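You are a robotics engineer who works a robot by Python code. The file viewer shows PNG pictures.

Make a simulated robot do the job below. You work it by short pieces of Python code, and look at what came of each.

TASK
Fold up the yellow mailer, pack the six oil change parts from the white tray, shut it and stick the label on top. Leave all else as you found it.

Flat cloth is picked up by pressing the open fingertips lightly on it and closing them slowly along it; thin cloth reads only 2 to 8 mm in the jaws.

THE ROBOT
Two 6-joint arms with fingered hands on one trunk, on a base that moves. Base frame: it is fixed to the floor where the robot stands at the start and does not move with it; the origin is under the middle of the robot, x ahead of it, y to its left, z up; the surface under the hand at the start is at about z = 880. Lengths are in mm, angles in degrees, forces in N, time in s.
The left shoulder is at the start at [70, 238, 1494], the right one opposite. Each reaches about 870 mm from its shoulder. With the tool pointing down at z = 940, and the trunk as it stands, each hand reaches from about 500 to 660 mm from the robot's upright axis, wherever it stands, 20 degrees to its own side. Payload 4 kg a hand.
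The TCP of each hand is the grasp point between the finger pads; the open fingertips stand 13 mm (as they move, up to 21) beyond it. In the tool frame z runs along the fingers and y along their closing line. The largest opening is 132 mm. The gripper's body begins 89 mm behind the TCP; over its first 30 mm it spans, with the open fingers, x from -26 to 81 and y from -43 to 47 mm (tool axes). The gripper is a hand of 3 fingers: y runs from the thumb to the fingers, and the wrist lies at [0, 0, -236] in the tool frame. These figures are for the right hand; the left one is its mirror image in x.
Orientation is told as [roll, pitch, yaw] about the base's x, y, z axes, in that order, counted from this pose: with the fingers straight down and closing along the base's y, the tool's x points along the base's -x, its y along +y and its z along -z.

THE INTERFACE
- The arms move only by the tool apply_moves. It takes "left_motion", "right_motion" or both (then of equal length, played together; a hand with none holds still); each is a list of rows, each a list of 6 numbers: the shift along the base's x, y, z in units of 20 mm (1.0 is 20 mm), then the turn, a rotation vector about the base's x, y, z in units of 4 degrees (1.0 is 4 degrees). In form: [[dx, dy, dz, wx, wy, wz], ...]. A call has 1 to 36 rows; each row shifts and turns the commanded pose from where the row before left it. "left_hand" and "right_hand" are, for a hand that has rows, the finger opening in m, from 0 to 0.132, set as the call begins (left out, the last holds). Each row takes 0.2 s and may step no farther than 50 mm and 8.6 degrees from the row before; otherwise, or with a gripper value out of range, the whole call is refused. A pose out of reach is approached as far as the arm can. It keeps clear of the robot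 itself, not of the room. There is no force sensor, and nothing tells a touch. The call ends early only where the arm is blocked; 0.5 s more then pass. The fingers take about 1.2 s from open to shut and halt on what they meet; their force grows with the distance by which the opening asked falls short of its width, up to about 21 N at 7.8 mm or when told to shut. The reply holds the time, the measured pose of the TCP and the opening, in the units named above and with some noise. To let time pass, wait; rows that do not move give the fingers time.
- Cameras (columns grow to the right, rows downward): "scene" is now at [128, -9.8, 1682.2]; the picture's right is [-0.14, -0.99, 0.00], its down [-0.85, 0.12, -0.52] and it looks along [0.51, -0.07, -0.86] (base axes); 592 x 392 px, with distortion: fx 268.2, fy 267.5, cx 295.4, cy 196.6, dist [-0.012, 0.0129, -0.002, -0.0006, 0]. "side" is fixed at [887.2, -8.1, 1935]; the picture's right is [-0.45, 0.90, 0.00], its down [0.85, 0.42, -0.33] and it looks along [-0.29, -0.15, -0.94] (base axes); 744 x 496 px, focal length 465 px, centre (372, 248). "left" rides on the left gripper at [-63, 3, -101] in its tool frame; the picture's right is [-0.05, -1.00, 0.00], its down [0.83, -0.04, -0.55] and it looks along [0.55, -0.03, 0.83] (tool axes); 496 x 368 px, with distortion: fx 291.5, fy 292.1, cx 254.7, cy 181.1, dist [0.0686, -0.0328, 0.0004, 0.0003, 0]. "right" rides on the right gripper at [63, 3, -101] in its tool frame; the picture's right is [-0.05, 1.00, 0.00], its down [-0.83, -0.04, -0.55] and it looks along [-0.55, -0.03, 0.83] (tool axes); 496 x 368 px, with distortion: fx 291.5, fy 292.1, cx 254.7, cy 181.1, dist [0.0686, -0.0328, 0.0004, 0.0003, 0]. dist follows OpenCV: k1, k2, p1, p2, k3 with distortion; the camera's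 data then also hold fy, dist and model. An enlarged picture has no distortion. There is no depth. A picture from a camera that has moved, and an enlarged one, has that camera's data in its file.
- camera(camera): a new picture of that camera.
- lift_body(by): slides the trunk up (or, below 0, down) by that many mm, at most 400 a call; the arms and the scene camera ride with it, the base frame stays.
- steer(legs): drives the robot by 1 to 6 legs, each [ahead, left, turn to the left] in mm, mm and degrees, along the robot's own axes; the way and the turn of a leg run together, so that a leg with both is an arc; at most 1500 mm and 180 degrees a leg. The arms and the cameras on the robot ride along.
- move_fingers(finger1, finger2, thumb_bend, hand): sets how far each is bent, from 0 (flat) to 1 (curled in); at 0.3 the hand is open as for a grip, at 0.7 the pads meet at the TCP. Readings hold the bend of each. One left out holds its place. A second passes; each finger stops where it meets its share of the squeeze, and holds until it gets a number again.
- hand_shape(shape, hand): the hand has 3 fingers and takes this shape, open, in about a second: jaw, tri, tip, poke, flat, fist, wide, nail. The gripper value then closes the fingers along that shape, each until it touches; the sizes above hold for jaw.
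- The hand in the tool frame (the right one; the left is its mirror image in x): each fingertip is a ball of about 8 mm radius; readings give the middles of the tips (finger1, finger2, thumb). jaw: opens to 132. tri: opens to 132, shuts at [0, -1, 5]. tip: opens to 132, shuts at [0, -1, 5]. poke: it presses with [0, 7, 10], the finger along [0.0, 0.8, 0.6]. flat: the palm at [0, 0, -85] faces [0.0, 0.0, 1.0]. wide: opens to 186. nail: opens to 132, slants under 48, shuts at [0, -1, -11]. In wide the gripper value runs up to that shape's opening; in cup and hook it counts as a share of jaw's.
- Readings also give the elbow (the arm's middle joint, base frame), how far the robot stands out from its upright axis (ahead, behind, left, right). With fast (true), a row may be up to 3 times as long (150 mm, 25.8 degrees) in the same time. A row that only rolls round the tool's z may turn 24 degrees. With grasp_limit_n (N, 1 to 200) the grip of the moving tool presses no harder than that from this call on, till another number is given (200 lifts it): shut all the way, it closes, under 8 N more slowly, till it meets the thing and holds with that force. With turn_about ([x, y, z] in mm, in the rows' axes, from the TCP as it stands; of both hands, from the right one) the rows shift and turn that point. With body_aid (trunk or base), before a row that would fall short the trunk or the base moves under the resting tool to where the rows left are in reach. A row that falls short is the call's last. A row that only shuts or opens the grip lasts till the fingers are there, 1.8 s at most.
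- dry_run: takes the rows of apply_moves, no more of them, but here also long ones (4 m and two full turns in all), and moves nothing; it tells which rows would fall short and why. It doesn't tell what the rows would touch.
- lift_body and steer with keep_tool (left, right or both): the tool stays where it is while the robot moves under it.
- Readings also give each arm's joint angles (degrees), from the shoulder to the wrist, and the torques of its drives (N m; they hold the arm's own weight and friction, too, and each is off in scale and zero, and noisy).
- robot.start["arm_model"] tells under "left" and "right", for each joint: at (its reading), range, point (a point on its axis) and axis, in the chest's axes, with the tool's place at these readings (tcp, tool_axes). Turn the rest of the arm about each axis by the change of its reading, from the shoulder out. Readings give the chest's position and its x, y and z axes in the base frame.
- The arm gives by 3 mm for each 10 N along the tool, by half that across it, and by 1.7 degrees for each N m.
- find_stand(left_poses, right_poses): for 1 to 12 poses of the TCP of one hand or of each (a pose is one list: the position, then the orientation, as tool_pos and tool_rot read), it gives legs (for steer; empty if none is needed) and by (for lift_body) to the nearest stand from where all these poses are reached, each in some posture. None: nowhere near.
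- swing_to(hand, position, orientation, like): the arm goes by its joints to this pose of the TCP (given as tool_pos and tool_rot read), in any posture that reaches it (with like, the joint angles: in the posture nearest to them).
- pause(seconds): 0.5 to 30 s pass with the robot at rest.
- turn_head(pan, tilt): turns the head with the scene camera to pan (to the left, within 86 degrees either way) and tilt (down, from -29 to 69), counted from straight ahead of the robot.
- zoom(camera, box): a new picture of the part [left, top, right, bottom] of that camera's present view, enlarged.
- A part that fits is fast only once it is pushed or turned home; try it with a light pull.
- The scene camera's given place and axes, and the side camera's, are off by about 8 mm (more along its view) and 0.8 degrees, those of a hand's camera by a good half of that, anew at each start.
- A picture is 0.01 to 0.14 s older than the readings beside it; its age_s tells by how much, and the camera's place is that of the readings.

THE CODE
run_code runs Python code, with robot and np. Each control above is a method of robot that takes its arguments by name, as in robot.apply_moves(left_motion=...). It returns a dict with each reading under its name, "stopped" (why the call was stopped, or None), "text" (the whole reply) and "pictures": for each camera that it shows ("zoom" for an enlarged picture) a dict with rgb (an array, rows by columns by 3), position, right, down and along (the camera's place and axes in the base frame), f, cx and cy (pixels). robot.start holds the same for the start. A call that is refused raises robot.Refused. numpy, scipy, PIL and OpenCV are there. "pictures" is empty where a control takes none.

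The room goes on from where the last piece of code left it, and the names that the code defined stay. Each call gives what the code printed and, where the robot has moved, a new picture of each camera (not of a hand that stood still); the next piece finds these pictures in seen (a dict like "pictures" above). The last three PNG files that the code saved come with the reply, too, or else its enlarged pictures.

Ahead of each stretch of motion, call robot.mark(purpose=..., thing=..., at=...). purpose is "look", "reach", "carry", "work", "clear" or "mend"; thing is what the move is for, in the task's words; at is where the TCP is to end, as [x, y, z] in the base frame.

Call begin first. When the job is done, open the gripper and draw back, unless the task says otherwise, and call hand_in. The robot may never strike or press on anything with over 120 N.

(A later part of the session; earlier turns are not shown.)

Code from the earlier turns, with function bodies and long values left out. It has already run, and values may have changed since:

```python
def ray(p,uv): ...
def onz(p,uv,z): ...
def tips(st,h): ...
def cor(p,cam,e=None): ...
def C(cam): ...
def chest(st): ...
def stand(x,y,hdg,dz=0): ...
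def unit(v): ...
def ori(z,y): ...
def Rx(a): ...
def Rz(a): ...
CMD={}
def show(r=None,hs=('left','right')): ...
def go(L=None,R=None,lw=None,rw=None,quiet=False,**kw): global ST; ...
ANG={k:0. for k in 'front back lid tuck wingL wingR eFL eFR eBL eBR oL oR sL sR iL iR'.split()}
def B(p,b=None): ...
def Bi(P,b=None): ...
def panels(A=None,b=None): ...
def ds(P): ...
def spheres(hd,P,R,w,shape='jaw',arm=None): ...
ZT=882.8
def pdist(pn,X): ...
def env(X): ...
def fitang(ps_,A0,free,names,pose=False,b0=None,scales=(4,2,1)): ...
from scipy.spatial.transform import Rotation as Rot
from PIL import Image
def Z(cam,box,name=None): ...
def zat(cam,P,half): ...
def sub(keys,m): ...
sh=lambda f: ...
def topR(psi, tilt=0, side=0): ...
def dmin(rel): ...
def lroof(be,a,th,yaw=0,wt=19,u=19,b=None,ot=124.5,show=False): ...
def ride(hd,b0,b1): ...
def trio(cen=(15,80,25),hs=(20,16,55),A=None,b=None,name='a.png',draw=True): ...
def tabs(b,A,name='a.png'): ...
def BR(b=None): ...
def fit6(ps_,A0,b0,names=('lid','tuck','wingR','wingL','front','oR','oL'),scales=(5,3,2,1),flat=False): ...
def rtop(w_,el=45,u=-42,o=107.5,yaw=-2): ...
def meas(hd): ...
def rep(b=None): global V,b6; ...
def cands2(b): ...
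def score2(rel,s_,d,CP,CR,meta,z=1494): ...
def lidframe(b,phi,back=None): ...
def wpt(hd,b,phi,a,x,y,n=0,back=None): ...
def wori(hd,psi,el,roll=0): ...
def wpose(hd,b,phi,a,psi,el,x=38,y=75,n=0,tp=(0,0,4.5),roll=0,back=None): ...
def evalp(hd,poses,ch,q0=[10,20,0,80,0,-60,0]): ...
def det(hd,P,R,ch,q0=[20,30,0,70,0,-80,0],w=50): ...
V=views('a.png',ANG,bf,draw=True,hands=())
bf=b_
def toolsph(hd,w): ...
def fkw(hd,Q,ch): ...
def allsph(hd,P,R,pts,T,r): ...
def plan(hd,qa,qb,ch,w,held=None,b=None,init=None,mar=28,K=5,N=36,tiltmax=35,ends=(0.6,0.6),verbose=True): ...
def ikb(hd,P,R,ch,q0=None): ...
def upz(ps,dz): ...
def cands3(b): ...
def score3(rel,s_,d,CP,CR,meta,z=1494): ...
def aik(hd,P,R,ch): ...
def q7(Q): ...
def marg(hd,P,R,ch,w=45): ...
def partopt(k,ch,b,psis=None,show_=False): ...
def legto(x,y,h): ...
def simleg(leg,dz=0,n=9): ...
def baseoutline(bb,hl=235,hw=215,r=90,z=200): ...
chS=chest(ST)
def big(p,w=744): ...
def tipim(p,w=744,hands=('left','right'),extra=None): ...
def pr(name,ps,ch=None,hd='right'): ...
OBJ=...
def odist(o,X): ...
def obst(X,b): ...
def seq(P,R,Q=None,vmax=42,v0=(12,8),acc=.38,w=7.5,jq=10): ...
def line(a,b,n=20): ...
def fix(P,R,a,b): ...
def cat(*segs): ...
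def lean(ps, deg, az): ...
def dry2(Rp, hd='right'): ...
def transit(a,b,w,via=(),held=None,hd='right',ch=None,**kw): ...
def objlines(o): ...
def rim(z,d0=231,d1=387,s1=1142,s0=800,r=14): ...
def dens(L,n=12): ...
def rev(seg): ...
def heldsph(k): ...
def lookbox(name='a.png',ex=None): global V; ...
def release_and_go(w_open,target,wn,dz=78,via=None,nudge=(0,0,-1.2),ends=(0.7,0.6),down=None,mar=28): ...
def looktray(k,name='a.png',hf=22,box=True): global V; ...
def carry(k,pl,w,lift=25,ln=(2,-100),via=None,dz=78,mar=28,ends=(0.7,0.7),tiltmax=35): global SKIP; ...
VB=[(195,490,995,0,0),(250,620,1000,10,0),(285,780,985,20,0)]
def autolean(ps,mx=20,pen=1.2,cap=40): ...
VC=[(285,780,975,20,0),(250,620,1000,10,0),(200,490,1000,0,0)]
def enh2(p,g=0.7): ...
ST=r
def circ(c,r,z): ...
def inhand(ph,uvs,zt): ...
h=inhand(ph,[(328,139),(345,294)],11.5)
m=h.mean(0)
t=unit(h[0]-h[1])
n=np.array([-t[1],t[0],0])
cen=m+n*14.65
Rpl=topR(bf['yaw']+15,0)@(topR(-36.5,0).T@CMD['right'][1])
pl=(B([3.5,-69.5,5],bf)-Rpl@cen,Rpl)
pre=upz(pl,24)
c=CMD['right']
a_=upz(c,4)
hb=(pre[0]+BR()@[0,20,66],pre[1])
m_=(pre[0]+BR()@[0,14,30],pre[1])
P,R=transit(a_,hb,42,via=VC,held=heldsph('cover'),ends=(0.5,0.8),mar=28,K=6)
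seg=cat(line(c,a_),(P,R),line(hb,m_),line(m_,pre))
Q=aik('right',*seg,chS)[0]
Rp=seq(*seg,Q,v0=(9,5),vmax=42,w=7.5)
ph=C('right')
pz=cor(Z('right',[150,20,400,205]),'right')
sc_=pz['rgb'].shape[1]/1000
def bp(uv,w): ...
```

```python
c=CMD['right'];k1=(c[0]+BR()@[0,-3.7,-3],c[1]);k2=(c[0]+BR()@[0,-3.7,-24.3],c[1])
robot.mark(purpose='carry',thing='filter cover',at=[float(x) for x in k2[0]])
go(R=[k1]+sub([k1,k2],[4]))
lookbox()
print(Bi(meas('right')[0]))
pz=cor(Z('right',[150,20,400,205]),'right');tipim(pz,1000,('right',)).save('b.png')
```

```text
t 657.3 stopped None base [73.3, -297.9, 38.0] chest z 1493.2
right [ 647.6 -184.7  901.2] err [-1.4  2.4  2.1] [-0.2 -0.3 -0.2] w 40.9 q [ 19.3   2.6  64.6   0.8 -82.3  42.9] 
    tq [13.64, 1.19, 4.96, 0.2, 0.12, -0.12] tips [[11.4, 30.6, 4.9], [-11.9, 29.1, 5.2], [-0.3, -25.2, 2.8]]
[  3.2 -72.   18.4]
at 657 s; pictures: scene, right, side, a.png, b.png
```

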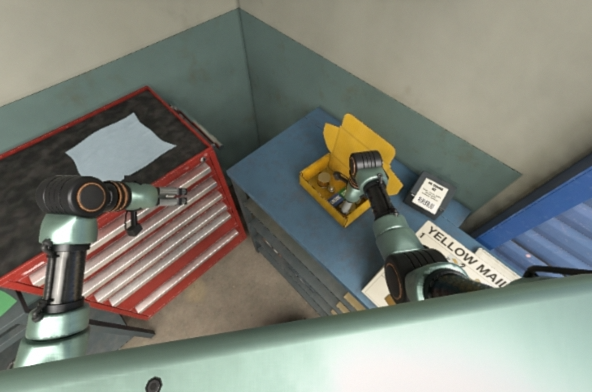

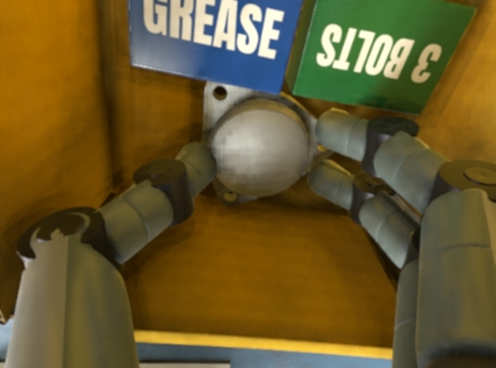

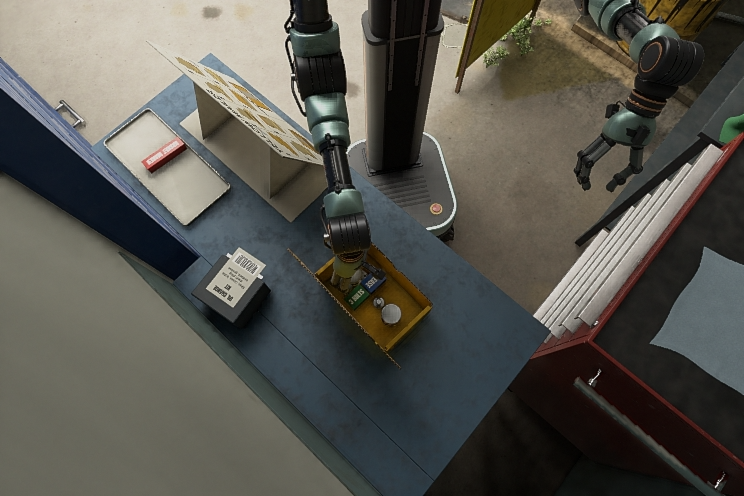

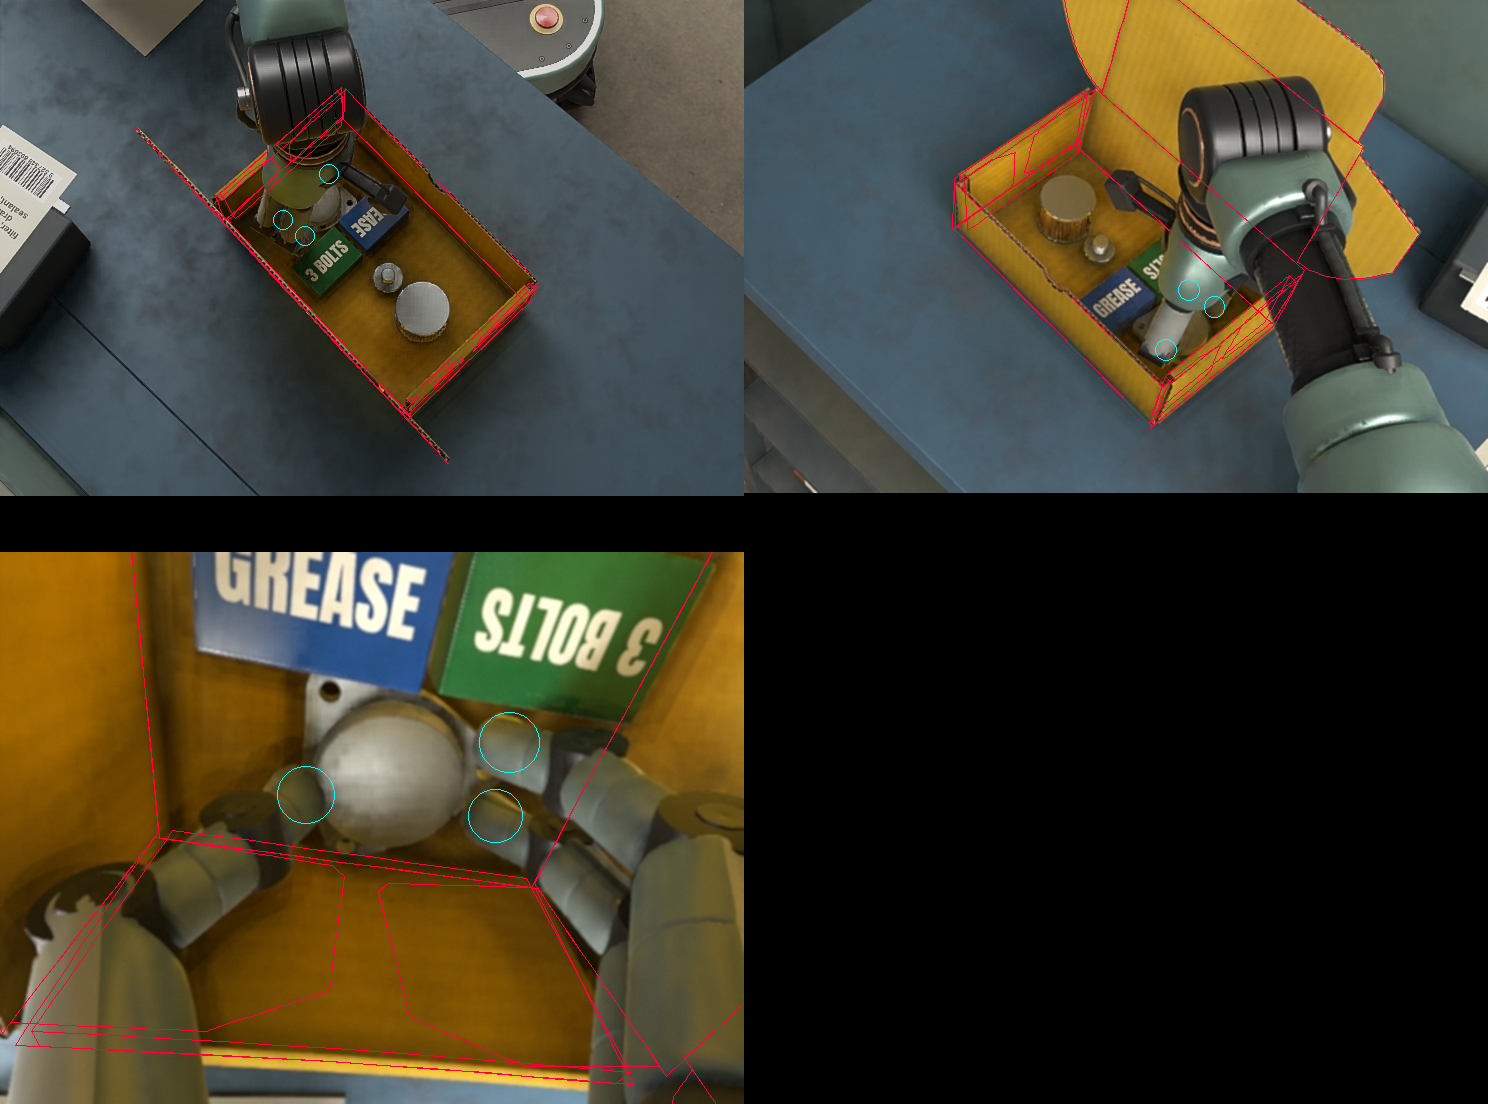

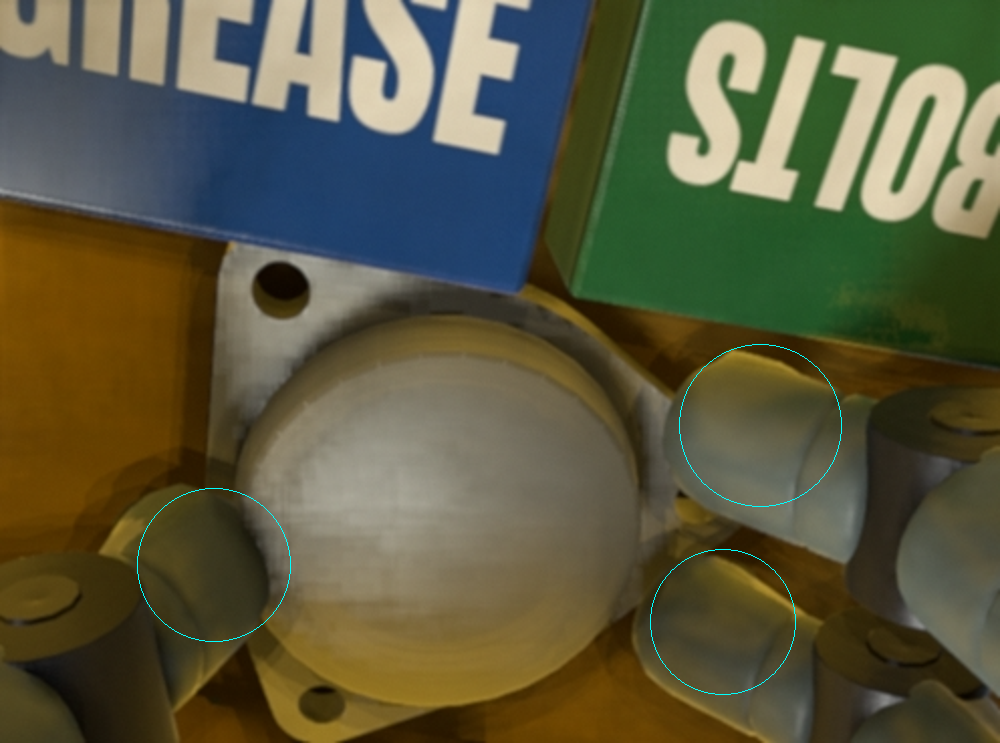

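```python
OBJ['cover']['c']=B([1.5,-71.5,0]);SKIP=set()
pk=(np.array([574.8,-757.4,902]),topR(67,0));pr('pk',pk)
hv=upz(pk,38);hv=lean(hv,*autolean(hv));pr('hv',hv)
Rp=release_and_go(48,hv,48,via=VB+[(295,900,965,30,0)],nudge=(0,0.5,1),down=pk);dry2(Rp)
```

```text
pk [ 575. -757.  902.] q [-53.0, 68.0, 67.0, 100.0, -35.0, -68.0] {'q1': 65.0, 'q2': 390.0, 'reach': 153.0, 'q5': 320.0, 'q6': 68.0, 'q7': 521.0, 'clear': 47.0}
lean (np.float64(18.0), -90) 42.0
hv [ 575. -757.  940.] q [-56.0, 70.0, 55.0, 144.0, -47.0, -107.0] {'q1': 48.0, 'q2': 385.0, 'reach': 96.0, 'q5': 99.0, 'q6': 105.0, 'q7': 324.0, 'clear': 42.0}
cost 294 len 608 zmax 999 tilt 19 qmin [-58.0, 4.0, 54.0, 2.0, -103.0, -107.0] qmax [19.0, 76.0, 100.0, 142.0, -48.0, 43.0]
    sign:cam:27@0.36 wall:wrist:28@0.85 disp:f2:35@0.52 tray:thtip:24@1.00 table:thtip:39@1.00 stand:th:26@0.36 body:thtip:9@0.00 lid:f2:13@0.00 parts:thtip:19@1.00
[[ 209  426  900   21    3   62    1  -81   43]
 [ 209  426  958   19    3   75    2  -93   43]
 [ 196  454  993   14    7   88    9 -100   32]
 [ 185  508  999    6   15   98   21 -103   16]
 [ 195  562  992    0   26   99   35 -100    1]
 [ 225  617  979   -5   38   95   48  -92  -12]
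 [ 252  678  967  -12   49   89   63  -81  -26]
 [ 264  743  956  -22   59   84   80  -70  -39]
 [ 267  808  949  -34   67   79   97  -59  -52]
 [ 269  872  947  -47   73   73  114  -51  -66]
 [ 276  932  948  -56   77   68  129  -48  -79]
 [ 287  977  951  -60   76   61  139  -47  -93]
 [ 293  995  940  -56   70   55  144  -47 -107]
 [ 293  995  912  -56   70   65  116  -34  -81]]
29
every row is in reach
right fingertips at the last pose, as now bent (base frame): [[575.0, -724.0, 897.0], [596.0, -735.0, 897.0], [564.0, -781.0, 899.0]]
at 657 s; pictures: scene, side
```

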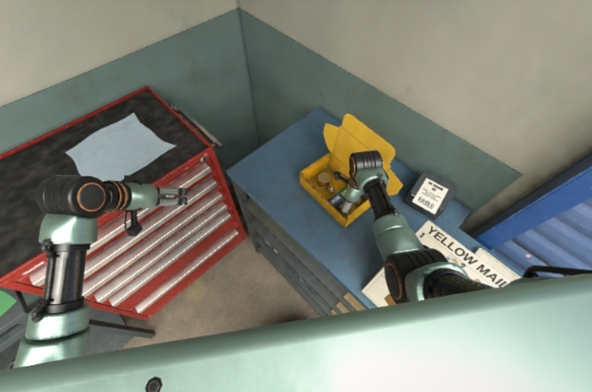

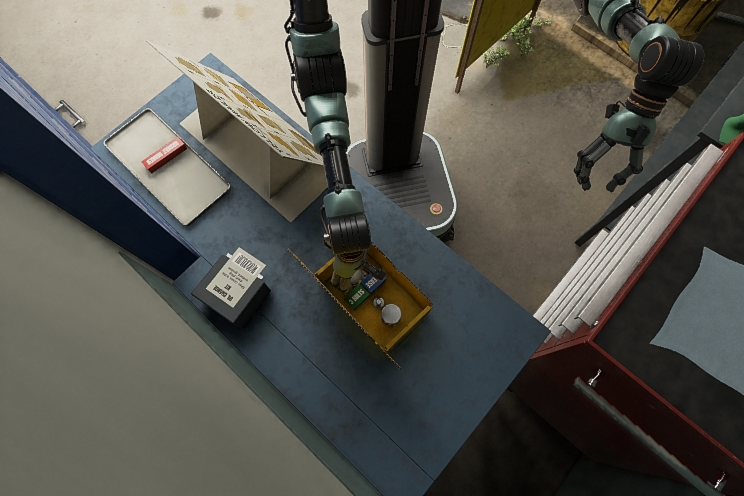

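```python
robot.mark(purpose='reach',thing='red gasket maker',at=[float(x) for x in pk[0]])
go(R=[CMD['right']]+Rp[1:],rw=48)
looktray('red',hf=30)
```

```text
t 664.2 stopped None base [73.3, -297.9, 38.0] chest z 1492.9
right [ 574.5 -756.9  902.5] err [-0.3  0.5  0.5] [ 0.2 -0.1  0.1] w 48.6 q [-54.8  68.6  68.4 101.5 -32.9 -68.2] 
    tq [-2.35, 10.07, -1.14, 0.15, 0.09, -0.04] tips [[12.6, 31.8, 4.7], [-12.1, 31.2, 5.4], [0.0, -34.5, 3.8]]
tips [[284.3, 961.6, 897.9], [308.7, 965.2, 897.2], [288.7, 1028.9, 898.6]]
at 664 s; pictures: scene, right, side, a.png
```

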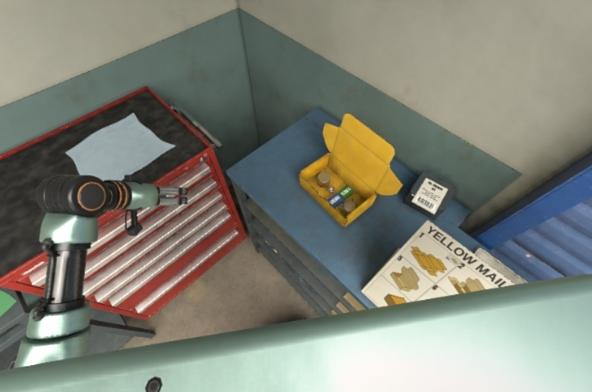

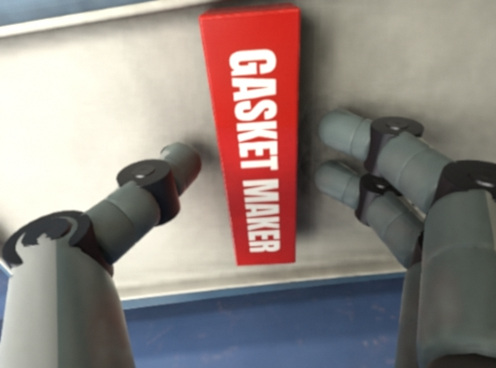

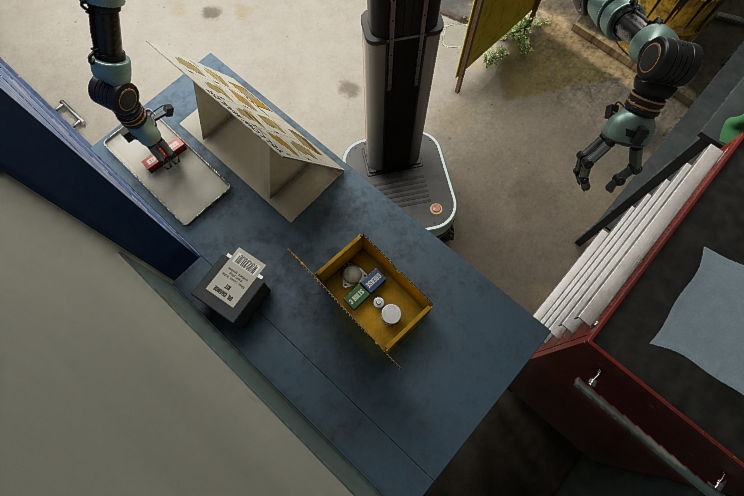

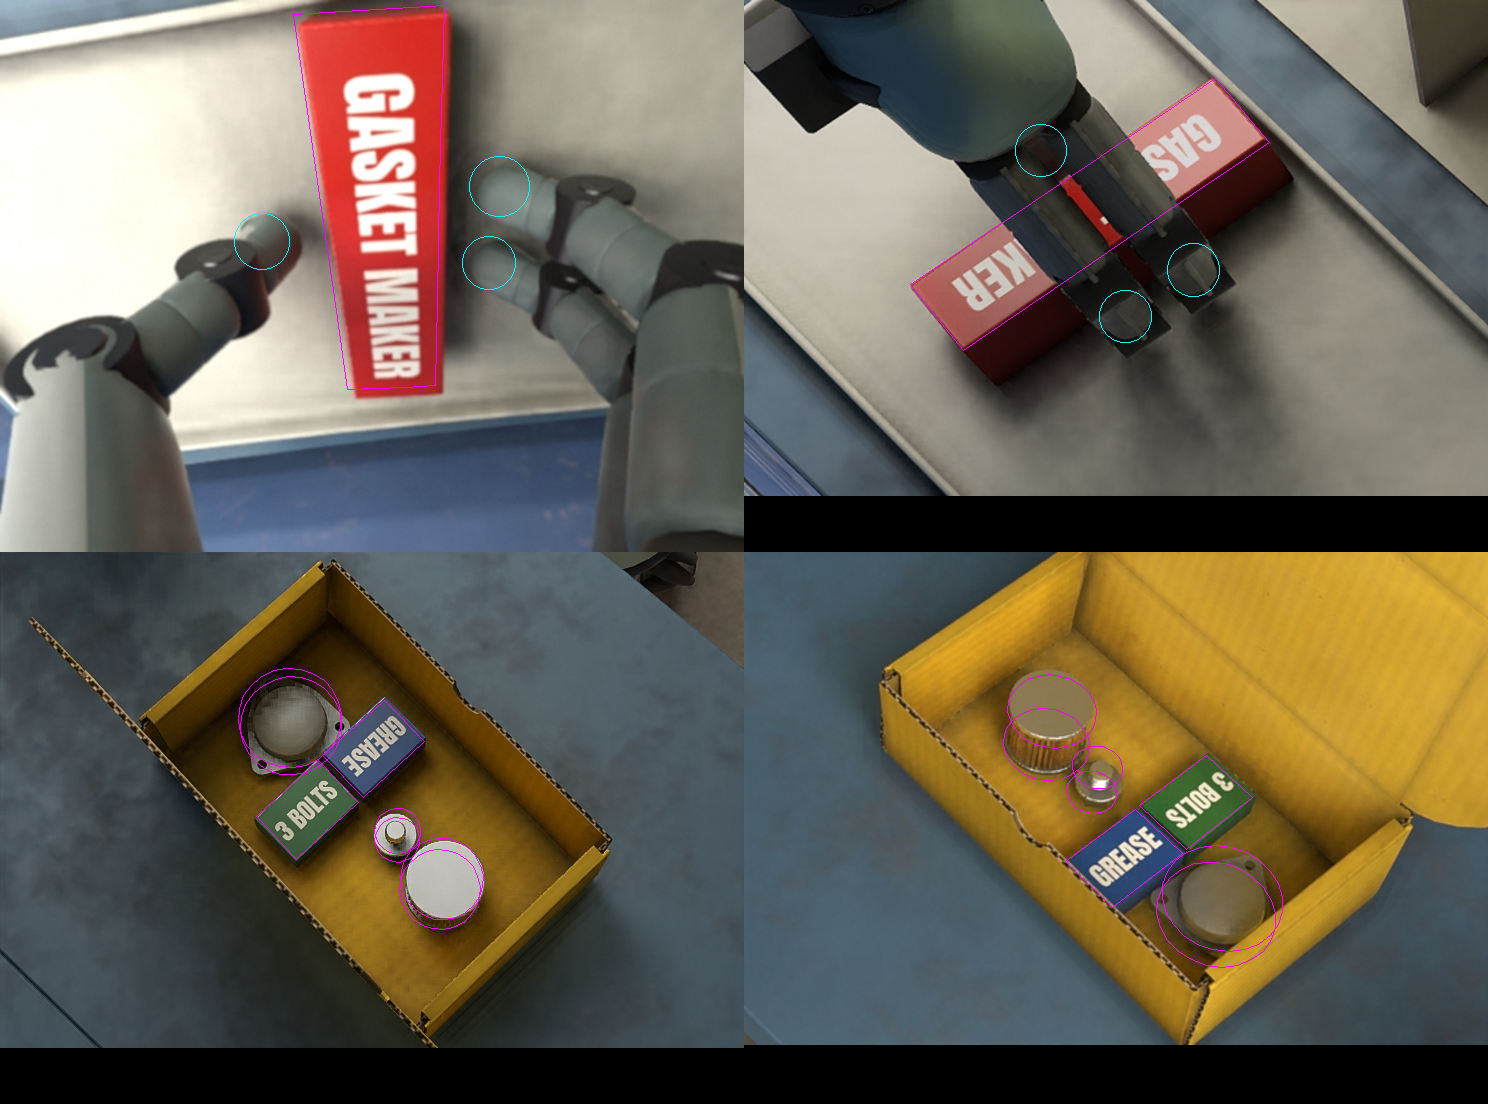

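```python
go(R=[CMD['right']],rw=0,grasp_limit_n=14)
A_,b_=fitang([zat('side',B([40,0,40]),130),zat('scene',B([40,0,60]),60)],ANG,[],['lid','tuck','wingR','wingL','front','oR','oL'],pose=True,b0=bf);print(Bi(b_['c']))
pl=(B([7,-25.5,37.2],bf),topR(90+bf['yaw'],0))
ln=autolean(upz(CMD['right'],18),8)
Rp=carry('red',pl,30,lift=18,ln=ln,via=[(295,900,965,30,0)]+VC,dz=72,ends=(0.5,1.2))
print([Bi(p[0]).round().tolist() for p in Rp[-10:]])
```

```text
t 665.8 stopped None base [73.3, -297.9, 38.0] chest z 1492.9
right [ 574.5 -757.   902.2] err [-0.3  0.4  0.2] [ 0.2 -0.1  0.1] w 26.5 q [-54.7  68.6  68.4 101.5 -32.9 -68.4] 
    tq [-1.29, 9.55, -1.76, 0.07, -0.13, 0.05] tips [[12.2, 20.8, 5.7], [-12.0, 21.3, 4.7], [-0.1, -21.0, 4.1]]
{} [ 669.9 -116.7  -20.6] inliers 0.73
[ 0.1 -0.5  0. ]
lean (np.float64(4.0), -60) 41.0
place [ 668. -142.  920.] q [31.0, 1.0, 50.0, 1.0, -81.0, -32.0] {'q1': 485.0, 'q2': 53.0, 'reach': 74.0, 'q5': 817.0, 'q6': 170.0, 'q7': 701.0, 'clear': 71.0}
a [ 575. -757.  920.] q [-58.0, 73.0, 67.0, 116.0, -35.0, -78.0] {'q1': 41.0, 'q2': 372.0, 'reach': 149.0, 'q5': 239.0, 'q6': 70.0, 'q7': 471.0, 'clear': 50.0}
cost 206 len 691 zmax 1061 tilt 27 qmin [-58.0, 1.0, 66.0, 1.0, -110.0, -78.0] qmax [29.0, 77.0, 92.0, 116.0, -35.0, -32.0]
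    sign:cam:27@0.58 wall:wrist:28@0.15 disp:part:36@0.38 tray:part:-0@0.00 table:part:15@0.00 stand:part:28@0.35 body:part:13@1.00 lid:part:8@1.00
[[ 293  995  902  -53   68   67  100  -35  -68]
 [ 293  995  915  -57   71   67  112  -35  -75]
 [ 292  949  935  -54   76   72  106  -43  -74]
 [ 287  878  957  -45   77   81   93  -53  -69]
 [ 282  811  983  -34   74   87   84  -65  -63]
 [ 273  749 1011  -22   67   91   78  -78  -58]
 [ 256  689 1037  -10   59   92   74  -91  -52]
 [ 231  630 1055    0   49   92   71 -102  -47]
 [ 205  569 1061    8   38   91   64 -108  -42]
 [ 187  505 1056   14   26   90   51 -110  -39]
 [ 185  445 1045   19   16   87   35 -108  -36]
 [ 199  398 1028   25    7   78   18 -103  -34]
 [ 214  378  992   29    1   67    1  -95  -32]
 [ 214  378  939   30    1   55    1  -85  -32]]
26
every row is in reach
right fingertips at the last pose, as now bent (base frame): [[663.0, -118.0, 915.0], [686.0, -127.0, 915.0], [659.0, -162.0, 916.0]]
{'front': (12, 'part'), 'back': (1, 'part'), 'lid': (7, 'part'), 'sR': (21, 'th'), 'iR': (21, 'th')}
[[-17.0, -107.0, 165.0], [-14.0, -74.0, 157.0], [-7.0, -49.0, 146.0], [1.0, -32.0, 130.0], [7.0, -26.0, 107.0], [7.0, -26.0, 81.0], [7.0, -26.0, 64.0], [7.0, -26.0, 52.0], [7.0, -26.0, 43.0], [7.0, -26.0, 37.0]]
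at 666 s; pictures: scene, right, side, 2692_zoom.png, 2694_zoom.png
```

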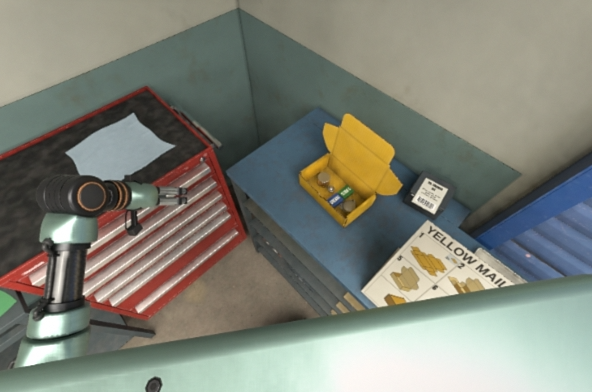

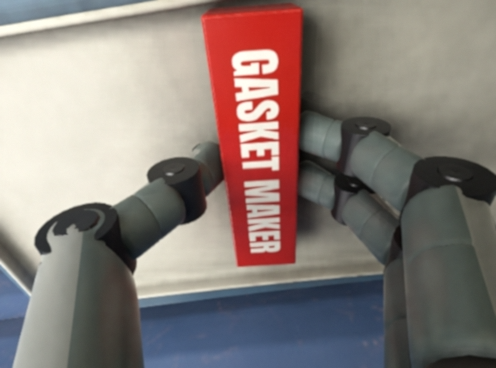

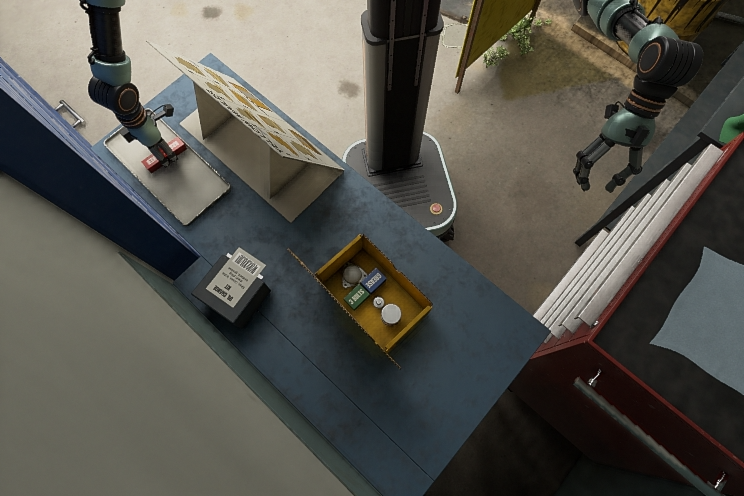

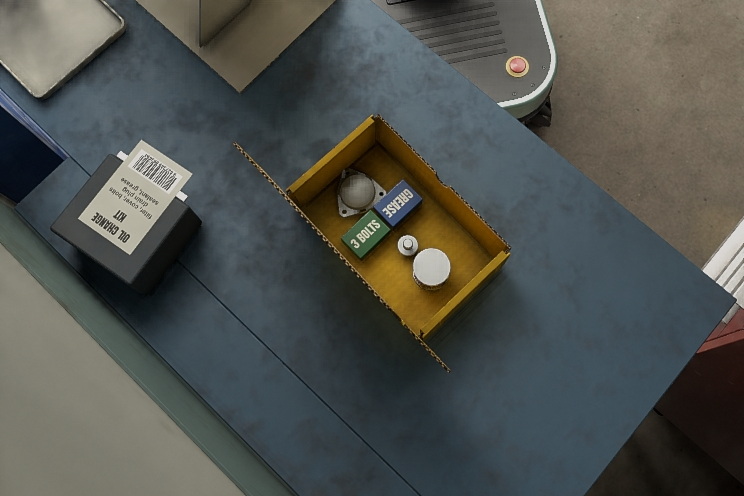

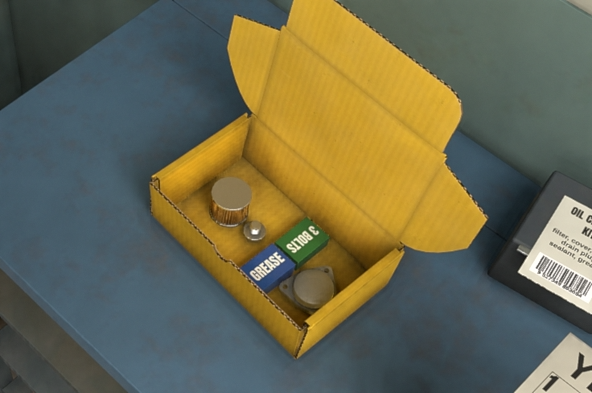

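```python
robot.mark(purpose='carry',thing='red gasket maker',at=[float(x) for x in pl[0]])
go(R=Rp)
lookbox()
print(Bi(meas('right')[0]),[Bi(t).round(1) for t in tips(ST,'right')])
```

```text
t 671.3 stopped None base [73.3, -297.9, 38.0] chest z 1493.0
right [ 667.3 -140.7  921.6] err [-0.3  1.8  1.6] [ 0.   0.  -0.1] w 26.5 q [ 29.4   0.6  53.4   0.6 -82.6 -31.7] 
    tq [16.82, 0.0, 5.57, 0.16, 0.23, -0.06] tips [[12.2, 20.8, 5.7], [-12.0, 21.3, 4.7], [-0.1, -21.0, 4.1]]
[  6.1 -23.9  38.8] [array([-6.1, -3.1, 33.1]), array([18.1, -2.6, 34.1]), array([  6.2, -44.9,  34.7])]
at 671 s; pictures: scene, right, side, a.png
```

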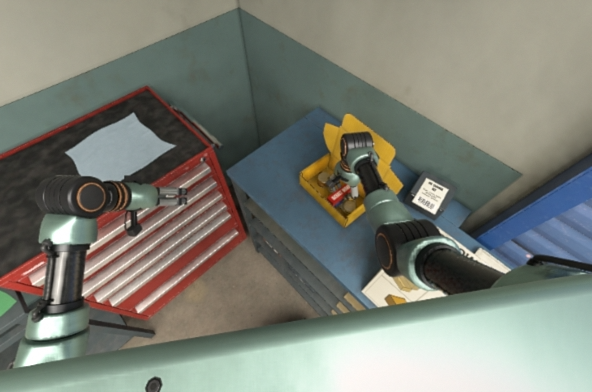

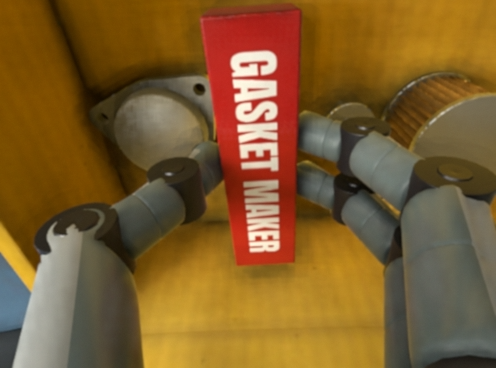

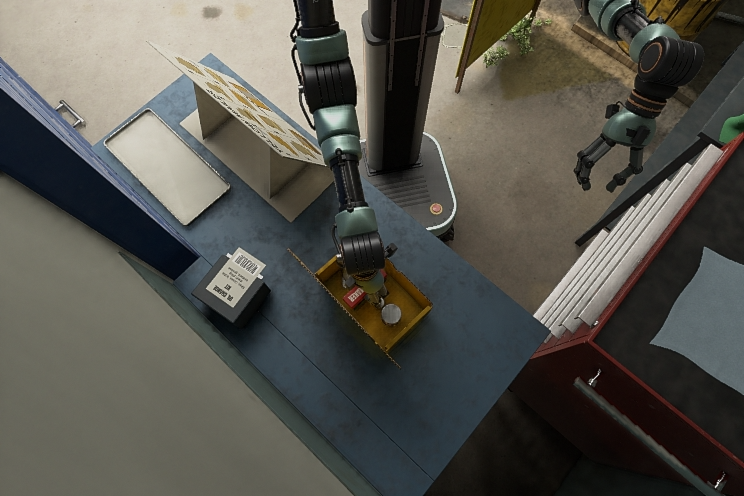

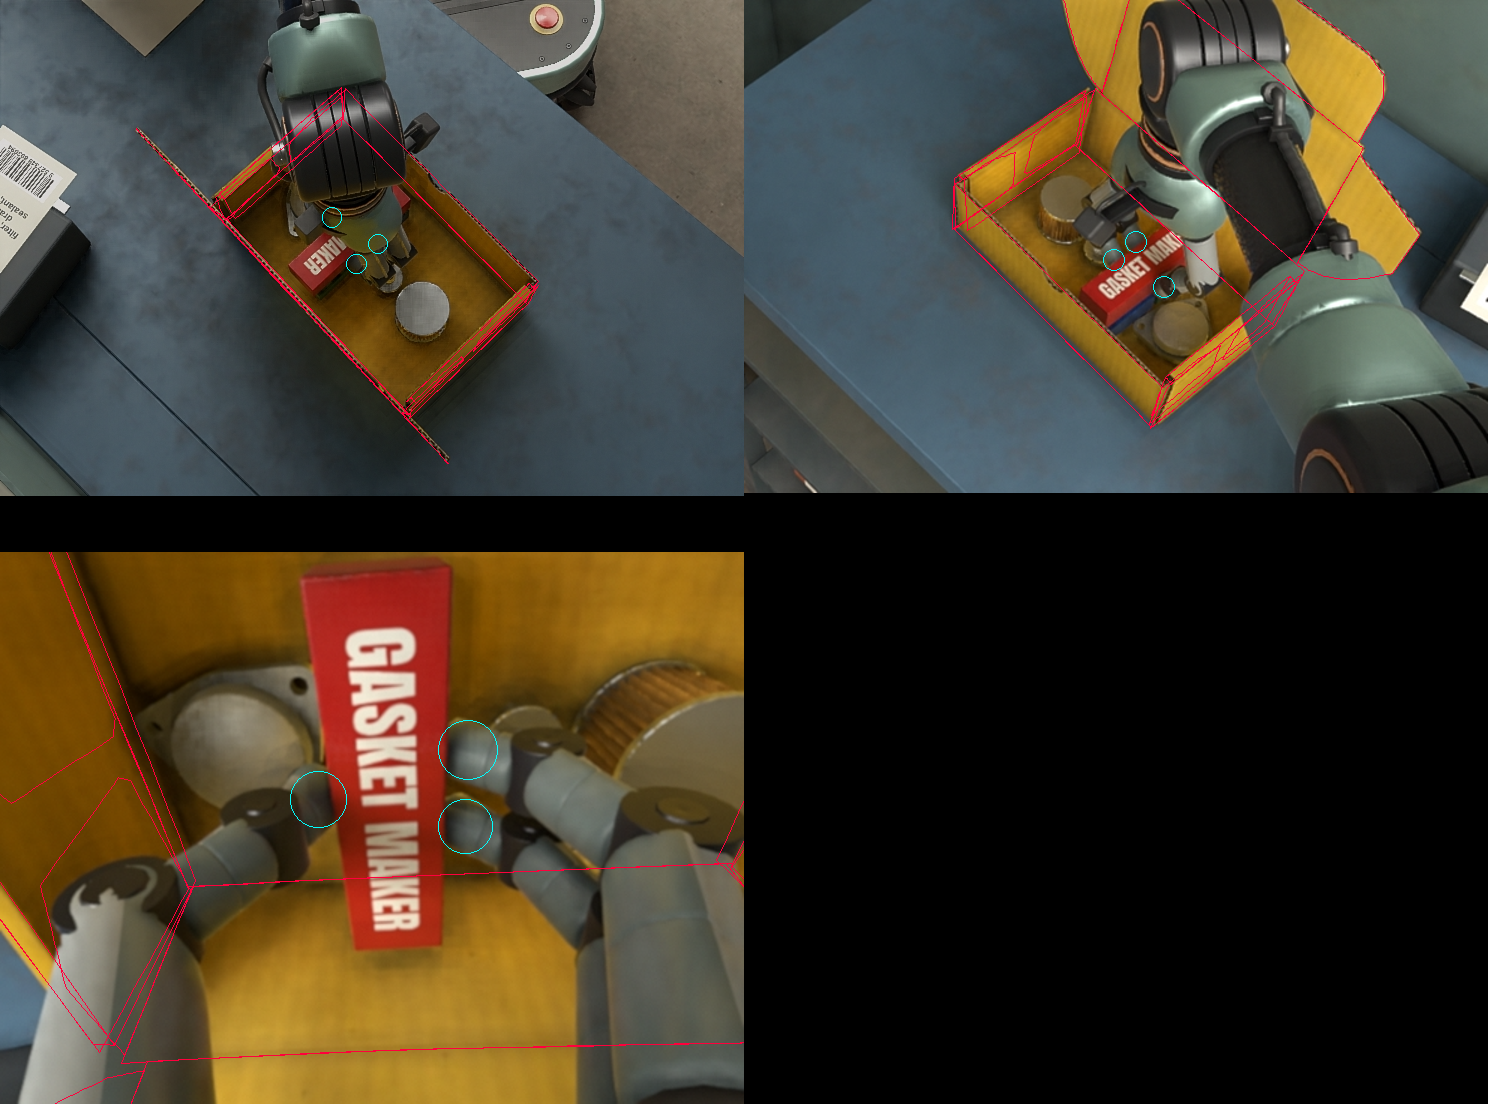

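```python
bf=b_;BOX=bf;B0=bf;OBJ['red']=dict(c=B([6.5,-24,18.3]),yaw=bf['yaw']+90,h=(15,55,22.4));SKIP=set()
def rv_(ax,deg): return Rot.from_rotvec(unit(ax)*deg,degrees=True).as_matrix()
def wing2(hd,b,phi,a,e,lead=0,beta=0,x=35,y=90,n=0,back=None,ret=0):
    sg=1 if hd=='left' else -1;H,ey,en=lidframe(b,phi,back);eo=np.array([0,sg,0.]);c,s=np.cos(np.radians(a+lead)),np.sin(np.radians(a+lead))
    ex=c*eo+s*en;no=s*eo-c*en;h=np.cos(np.radians(e))*ex+np.sin(np.radians(e))*ey;cb,sb=np.cos(np.radians(beta)),np.sin(np.radians(beta))
    R=BR(b)@ori(-(cb*h+sb*no),cb*no-sb*h)
    return B(wpt(hd,b,phi,a,x,y,n,back),b)-R@[0,0,4.5+ret],R
def tpt(b,phi,t,yt,n=0,v=0,back=None):
    H,ey,en=lidframe(b,phi,back);c,s=np.cos(np.radians(t)),np.sin(np.radians(t));return H+130*ey+yt*(c*ey+s*en)+n*(s*ey-c*en)+[0,v,0]
def tuckL(b,phi,t,lead=0,yt=40,v=82,el=0,yaw=0,back=None):
    a=np.radians(phi+t+lead);R=Rz(yaw)@Rx(el)@ori([0,-1,0],[np.cos(a),0,np.sin(a)]);R=BR(b)@R
    return B(tpt(b,phi,t,yt,0,v,back),b)-R@[0,0,4.5],R
def AN(phi,**k): return dict(ANG,lid=90+phi-k.get('back',ANG['back']),**k)
def rep2(name,hd,ps,ch,w,A,b=None,lim=9,other=None):
    b=b or BOX;Q,re=aik(hd,*ps,ch);_,_,pts=fkw(hd,Q,ch);N,X,r=spheres(hd,*ps,w,'jaw',pts[0]);D={n:pdist(pn,X) for n,pn in panels(A,b).items() if n[0]!='e' and n!='base'};E=env(X)
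    if other is not None:
        N2,X2,r2=spheres('left' if hd=='right' else 'right',*other);E['OTHER']=(np.linalg.norm(X[:,None]-X2,axis=-1)-r2).min(1)
    msg=[f"{k}:{N[(d-r).argmin()]}:{(d-r).min():.0f}" for k,d in D.items() if (d-r).min()<lim]+[f"{k}:{N[(d-r).argmin()]}:{(d-r).min():.0f}" for k,d in E.items() if (d-r).min()<40]
    print(name,hd[0],Q[0].round().astype(int).tolist(),'reach%.0f'%re[0],' '.join(msg))
def mkstand(b,dv=0,dd=0,z=1492,dh=0):
    rel=b['yaw']+dh+15.9;L_=(ds(b['c'])[0]+dmin(rel)+10+dd)/np.cos(np.radians(b['yaw']+15.9));p=B([-L_,dv,0],b);return p,stand(p[0],p[1],b['yaw']+dh,z-1494)
pC,chC=mkstand(bf);print(pC,ds(pC))
ph0=-5.5
for el,yw in((10,10),):
  for t,ld in((0,0),(0,20),(60,0),(125,-20)): rep2(f'tuck{t}','left',tuckL(bf,ph0,t,ld,el=el,yaw=yw),chC,3,AN(ph0,tuck=t))
for hd in('right','left'):
    for e in(50,):
        for phi,a,ld,be,ee,ret,w in((ph0,0,0,0,e,50,30),(ph0,0,0,0,e,0,3),(ph0,10,15,0,e,0,3),(ph0,35,0,0,e,0,3),(ph0,65,0,10,e,0,3),(ph0,100,0,36,e,0,3),(25,98,0,34,e,0,3),(50,96,0,32,e+10,0,3)):
            rep2(f'phi{phi} a{a}',hd,wing2(hd,bf,phi,a,ee,ld,be,ret=ret),chC,w,AN(phi,tuck=62,wingL=a,wingR=a))
```

```text
[205.9  57.9 882.8] [-284.8  312.1  882.8]
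tuck0 l [26, 9, 58, 88, -84, 1] reach53 tuck:f2tip:-0
tuck0 l [26, 9, 58, 88, -84, -19] reach53 tuck:f1tip:-4
tuck60 l [19, 9, 66, 90, -83, -59] reach72 tuck:f2tip:0
tuck125 l [21, 9, 55, 90, -83, -113] reach47 tuck:f2tip:-4
phi-5.5 a0 r [37, 10, 58, 48, -102, 3] reach53 
phi-5.5 a0 r [36, 6, 53, 45, -96, 1] reach44 wingR:f2tip:0
phi-5.5 a10 r [21, 6, 79, 41, -87, 28] reach111 wingR:f2tip:-2 sign:fore:32
phi-5.5 a35 r [14, 3, 90, 35, -84, 39] reach146 wingR:f2tip:0 sign:neck:32
phi-5.5 a65 r [6, -3, 100, 22, -79, 63] reach183 wingR:thtip:0
phi-5.5 a100 r [-1, -5, 102, 28, -66, 83] reach191 wingR:thtip:-2
phi25 a98 r [-18, -5, 98, 67, -31, 29] reach176 wingR:thtip:-2
phi50 a96 r [-17, -3, 80, 120, -34, -32] reach113 tuck:th:5 wingR:thtip:-1 oR:f2:7 sR:f2tip:6 iR:f2tip:6
phi-5.5 a0 l [37, 10, 58, 48, -102, 3] reach53 
phi-5.5 a0 l [36, 6, 53, 45, -96, 1] reach44 wingL:f1tip:0
phi-5.5 a10 l [21, 6, 79, 41, -87, 28] reach111 wingL:f2tip:-2
phi-5.5 a35 l [14, 3, 90, 35, -84, 39] reach146 wingL:f1tip:1
phi-5.5 a65 l [6, -3, 100, 22, -79, 63] reach183 wingL:thtip:0
phi-5.5 a100 l [-1, -5, 102, 28, -66, 83] reach191 wingL:thtip:-2
phi25 a98 l [-18, -5, 98, 67, -31, 29] reach176 wingL:thtip:-2
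phi50 a96 l [-17, -3, 80, 120, -34, -32] reach113 tuck:th:5 wingL:thtip:-1 oL:f2:7 sL:f2tip:5 iL:f2tip:5
at 671 s; pictures: none, as the robot has not moved
```

```python
import inspect
show(ST)
lookbox()
p=C('side'); Image.fromarray(p['rgb']).resize((1488,992),Image.BICUBIC).save('b.png')
```

```text
t 671.3 stopped None base [73.3, -297.9, 38.0] chest z 1493.0
left [ 322.7  205.7 1112.6] err [ 0.8  1.4 -2.4] [-0.  -0.1  0. ] w 40.1 q [  0.3  22.1 118.1  36.6 -84.3 -89.6] 
    tq [7.02, 4.33, 5.86, 0.1, 0.51, 0.02] tips [[-11.2, 28.2, 4.2], [12.2, 28.5, 4.3], [0.5, -28.8, 3.9]]
right [ 667.3 -140.7  921.6] err [-0.3  1.8  1.6] [ 0.   0.  -0.1] w 26.5 q [ 29.4   0.6  53.4   0.6 -82.6 -31.7] 
    tq [16.82, 0.0, 5.57, 0.16, 0.23, -0.06] tips [[12.2, 20.8, 5.7], [-12.0, 21.3, 4.7], [-0.1, -21.0, 4.1]]
at 671 s; pictures: a.png, b.png
```

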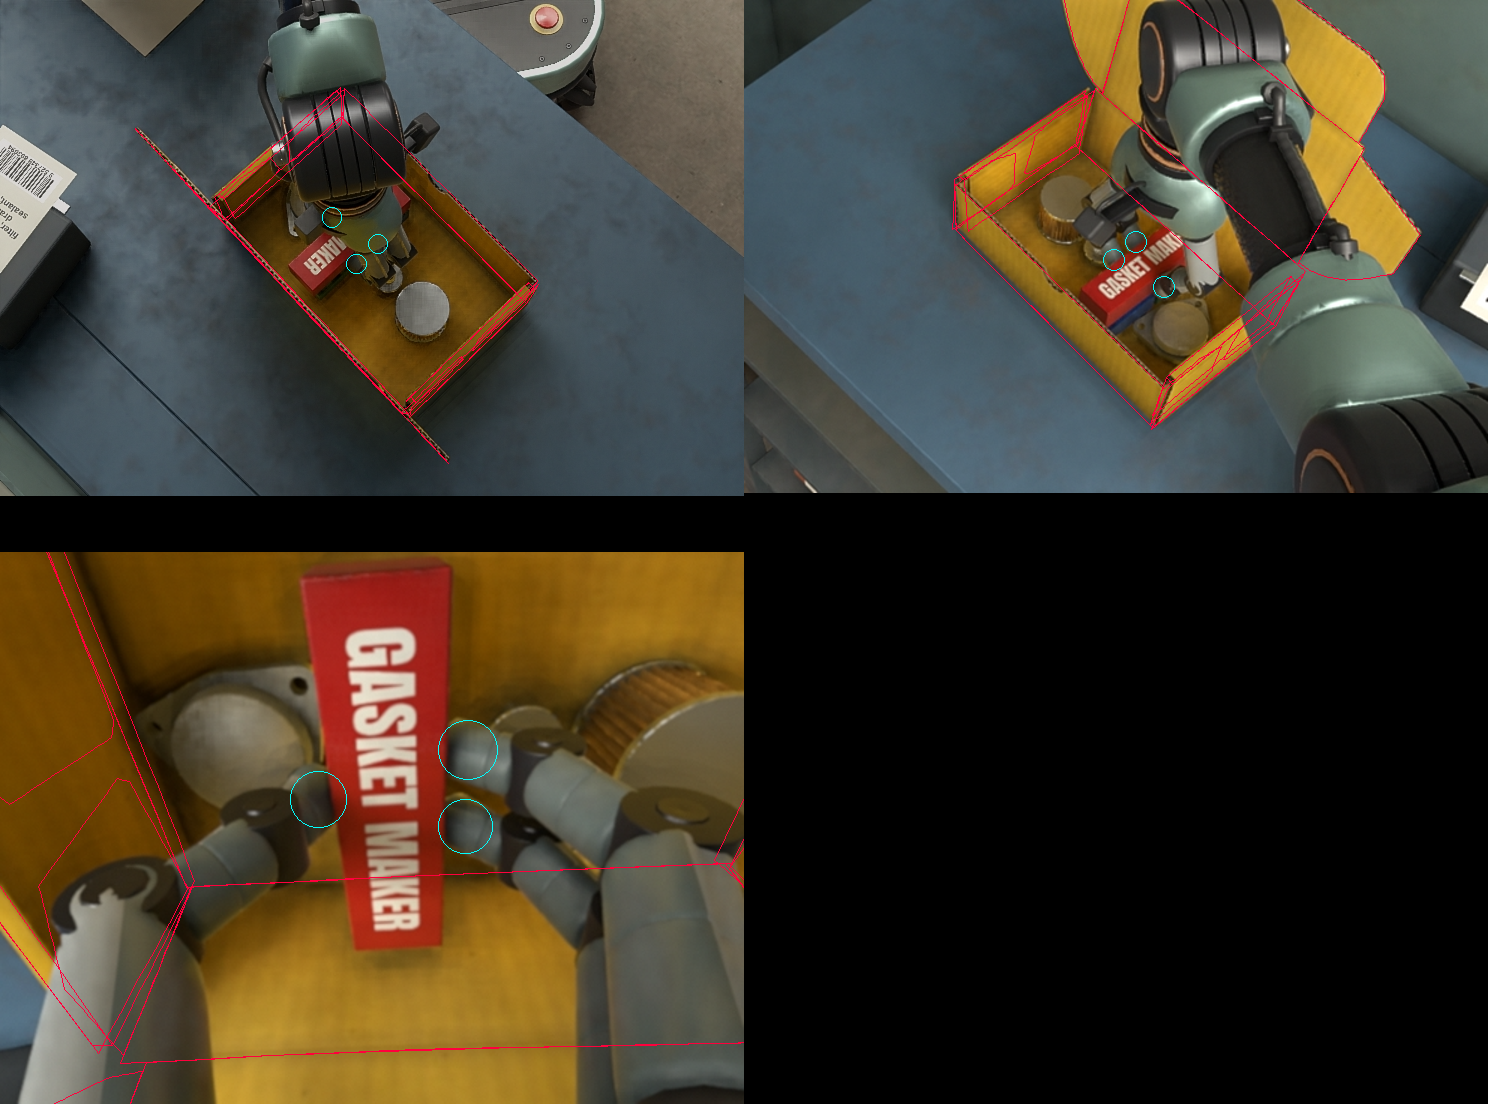

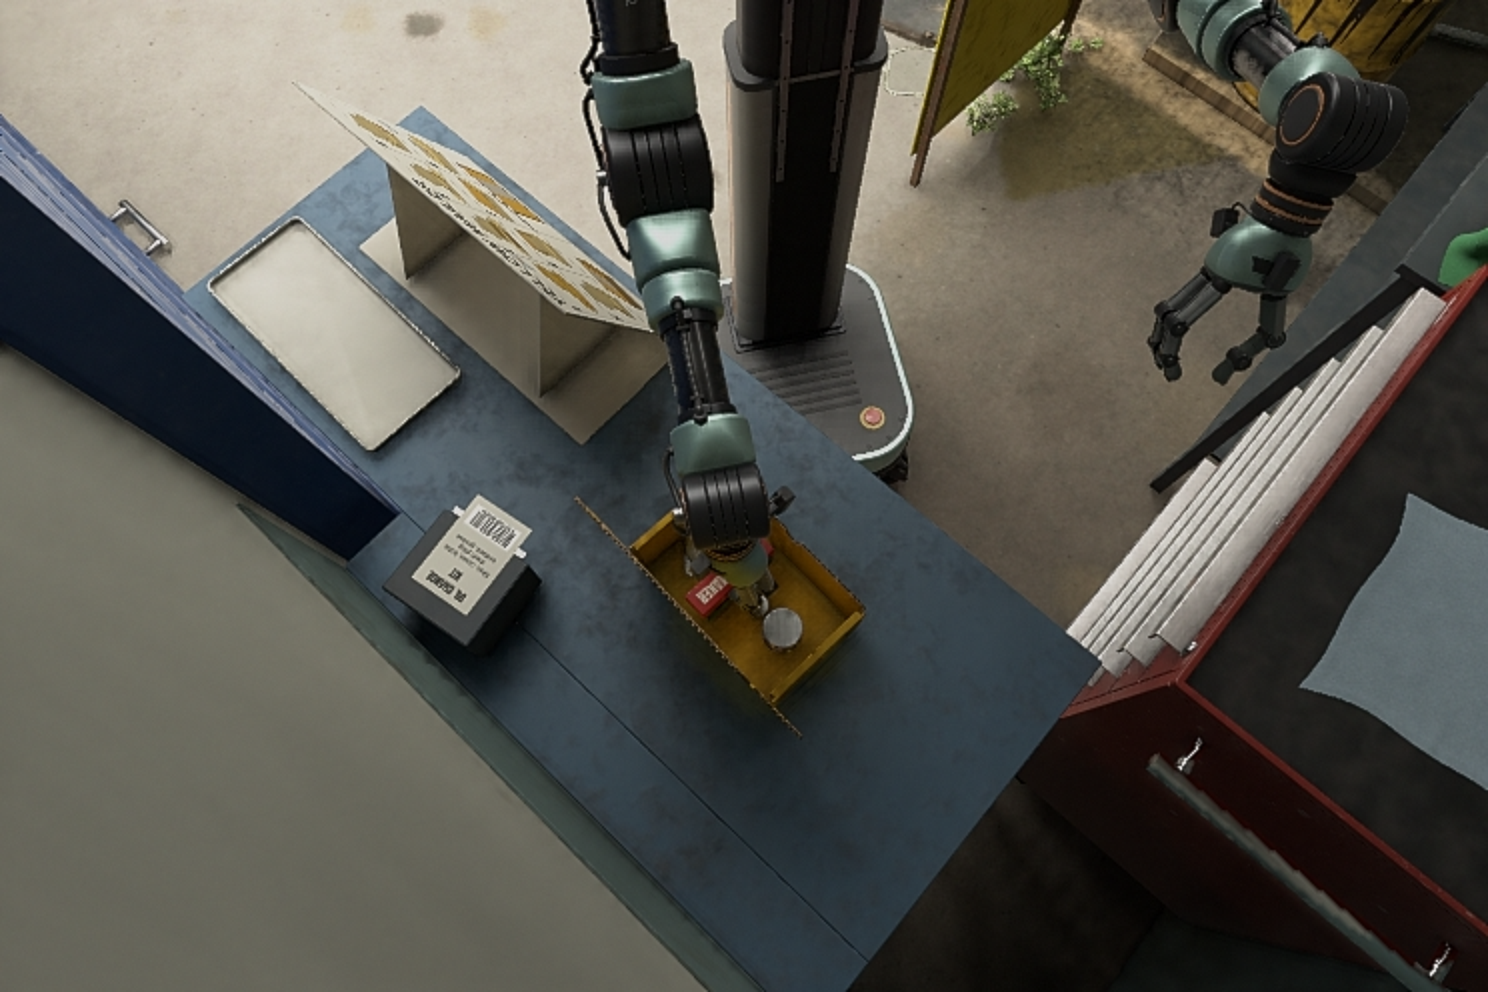

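```python
pC,chC=mkstand(bf);print(pC,ds(pC))
chN=chest(ST)
def xfer(ps,ch0,ch1):
    Rr=ch1[1]@ch0[1].T;return (ch1[0]+Rr@(ps[0]-ch0[0]),Rr@ps[1])
ph0=-5.5
for ret in (0,50):
    ps=wing2('right',bf,ph0,0,50,lead=15,ret=ret);print(Bi(ps[0]).round(),ds(ps[0]).round());rep2('wingR',"right",ps,chC,30,AN(ph0))
    ps=wing2('left',bf,ph0,0,50,lead=15,ret=ret);rep2('wingL',"left",ps,chC,30,AN(ph0))
ps=tuckL(bf,ph0,0,20,el=10,yaw=10);rep2('tuck','left',ps,chC,30,AN(ph0));print(Bi(ps[0]))
Lp=xfer(CMD['left'],chN,chC);print(Bi(Lp[0]));rep2('Lpark','left',Lp,chC,40,AN(ph0))
print(aik('right',*CMD['right'],chN)[0].round())
for nm,ps in (('a',(B([10,-215,235]),wing2('right',bf,ph0,0,60,lead=15)[1])),('b',(B([20,-200,235]),wing2('right',bf,ph0,0,70,lead=15)[1]))):
    rep2(nm,'right',ps,chC,42,AN(ph0));p0=xfer(ps,chC,chN);print(Bi(p0[0]).round());rep2(nm+'now','right',p0,chN,42,AN(ph0))
```

```text
[205.9  57.9 882.8] [-284.8  312.1  882.8]
[  85. -141.  161.] [ 283.  500. 1043.]
wingR r [27, 6, 69, 44, -91, 17] reach81 sign:fore:32
wingL l [27, 6, 69, 44, -91, 17] reach81 
[  81. -172.  200.] [ 276.  531. 1082.]
wingR r [27, 11, 75, 49, -96, 21] reach99 
wingL l [27, 11, 75, 49, -96, 21] reach99 
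tuck l [26, 9, 58, 88, -84, -19] reach53 tuck:f1tip:9
[ 92.5  86.4 237.6]
[ 13.9 242.2 232.4]
Lpark l [1, 22, 117, 37, -84, -90] reach256 
[[ 31.   1.  51.   1. -81. -32.]]
a r [19, 17, 97, 49, -109, 31] reach174 
[-51. -64. 235.]
anow r [19, 17, 97, 49, -109, 31] reach174 
b r [23, 7, 96, 29, -117, 27] reach167 
[-58. -47. 235.]
bnow r [23, 7, 96, 29, -117, 27] reach167
at 671 s; pictures: none, as the robot has not moved
```

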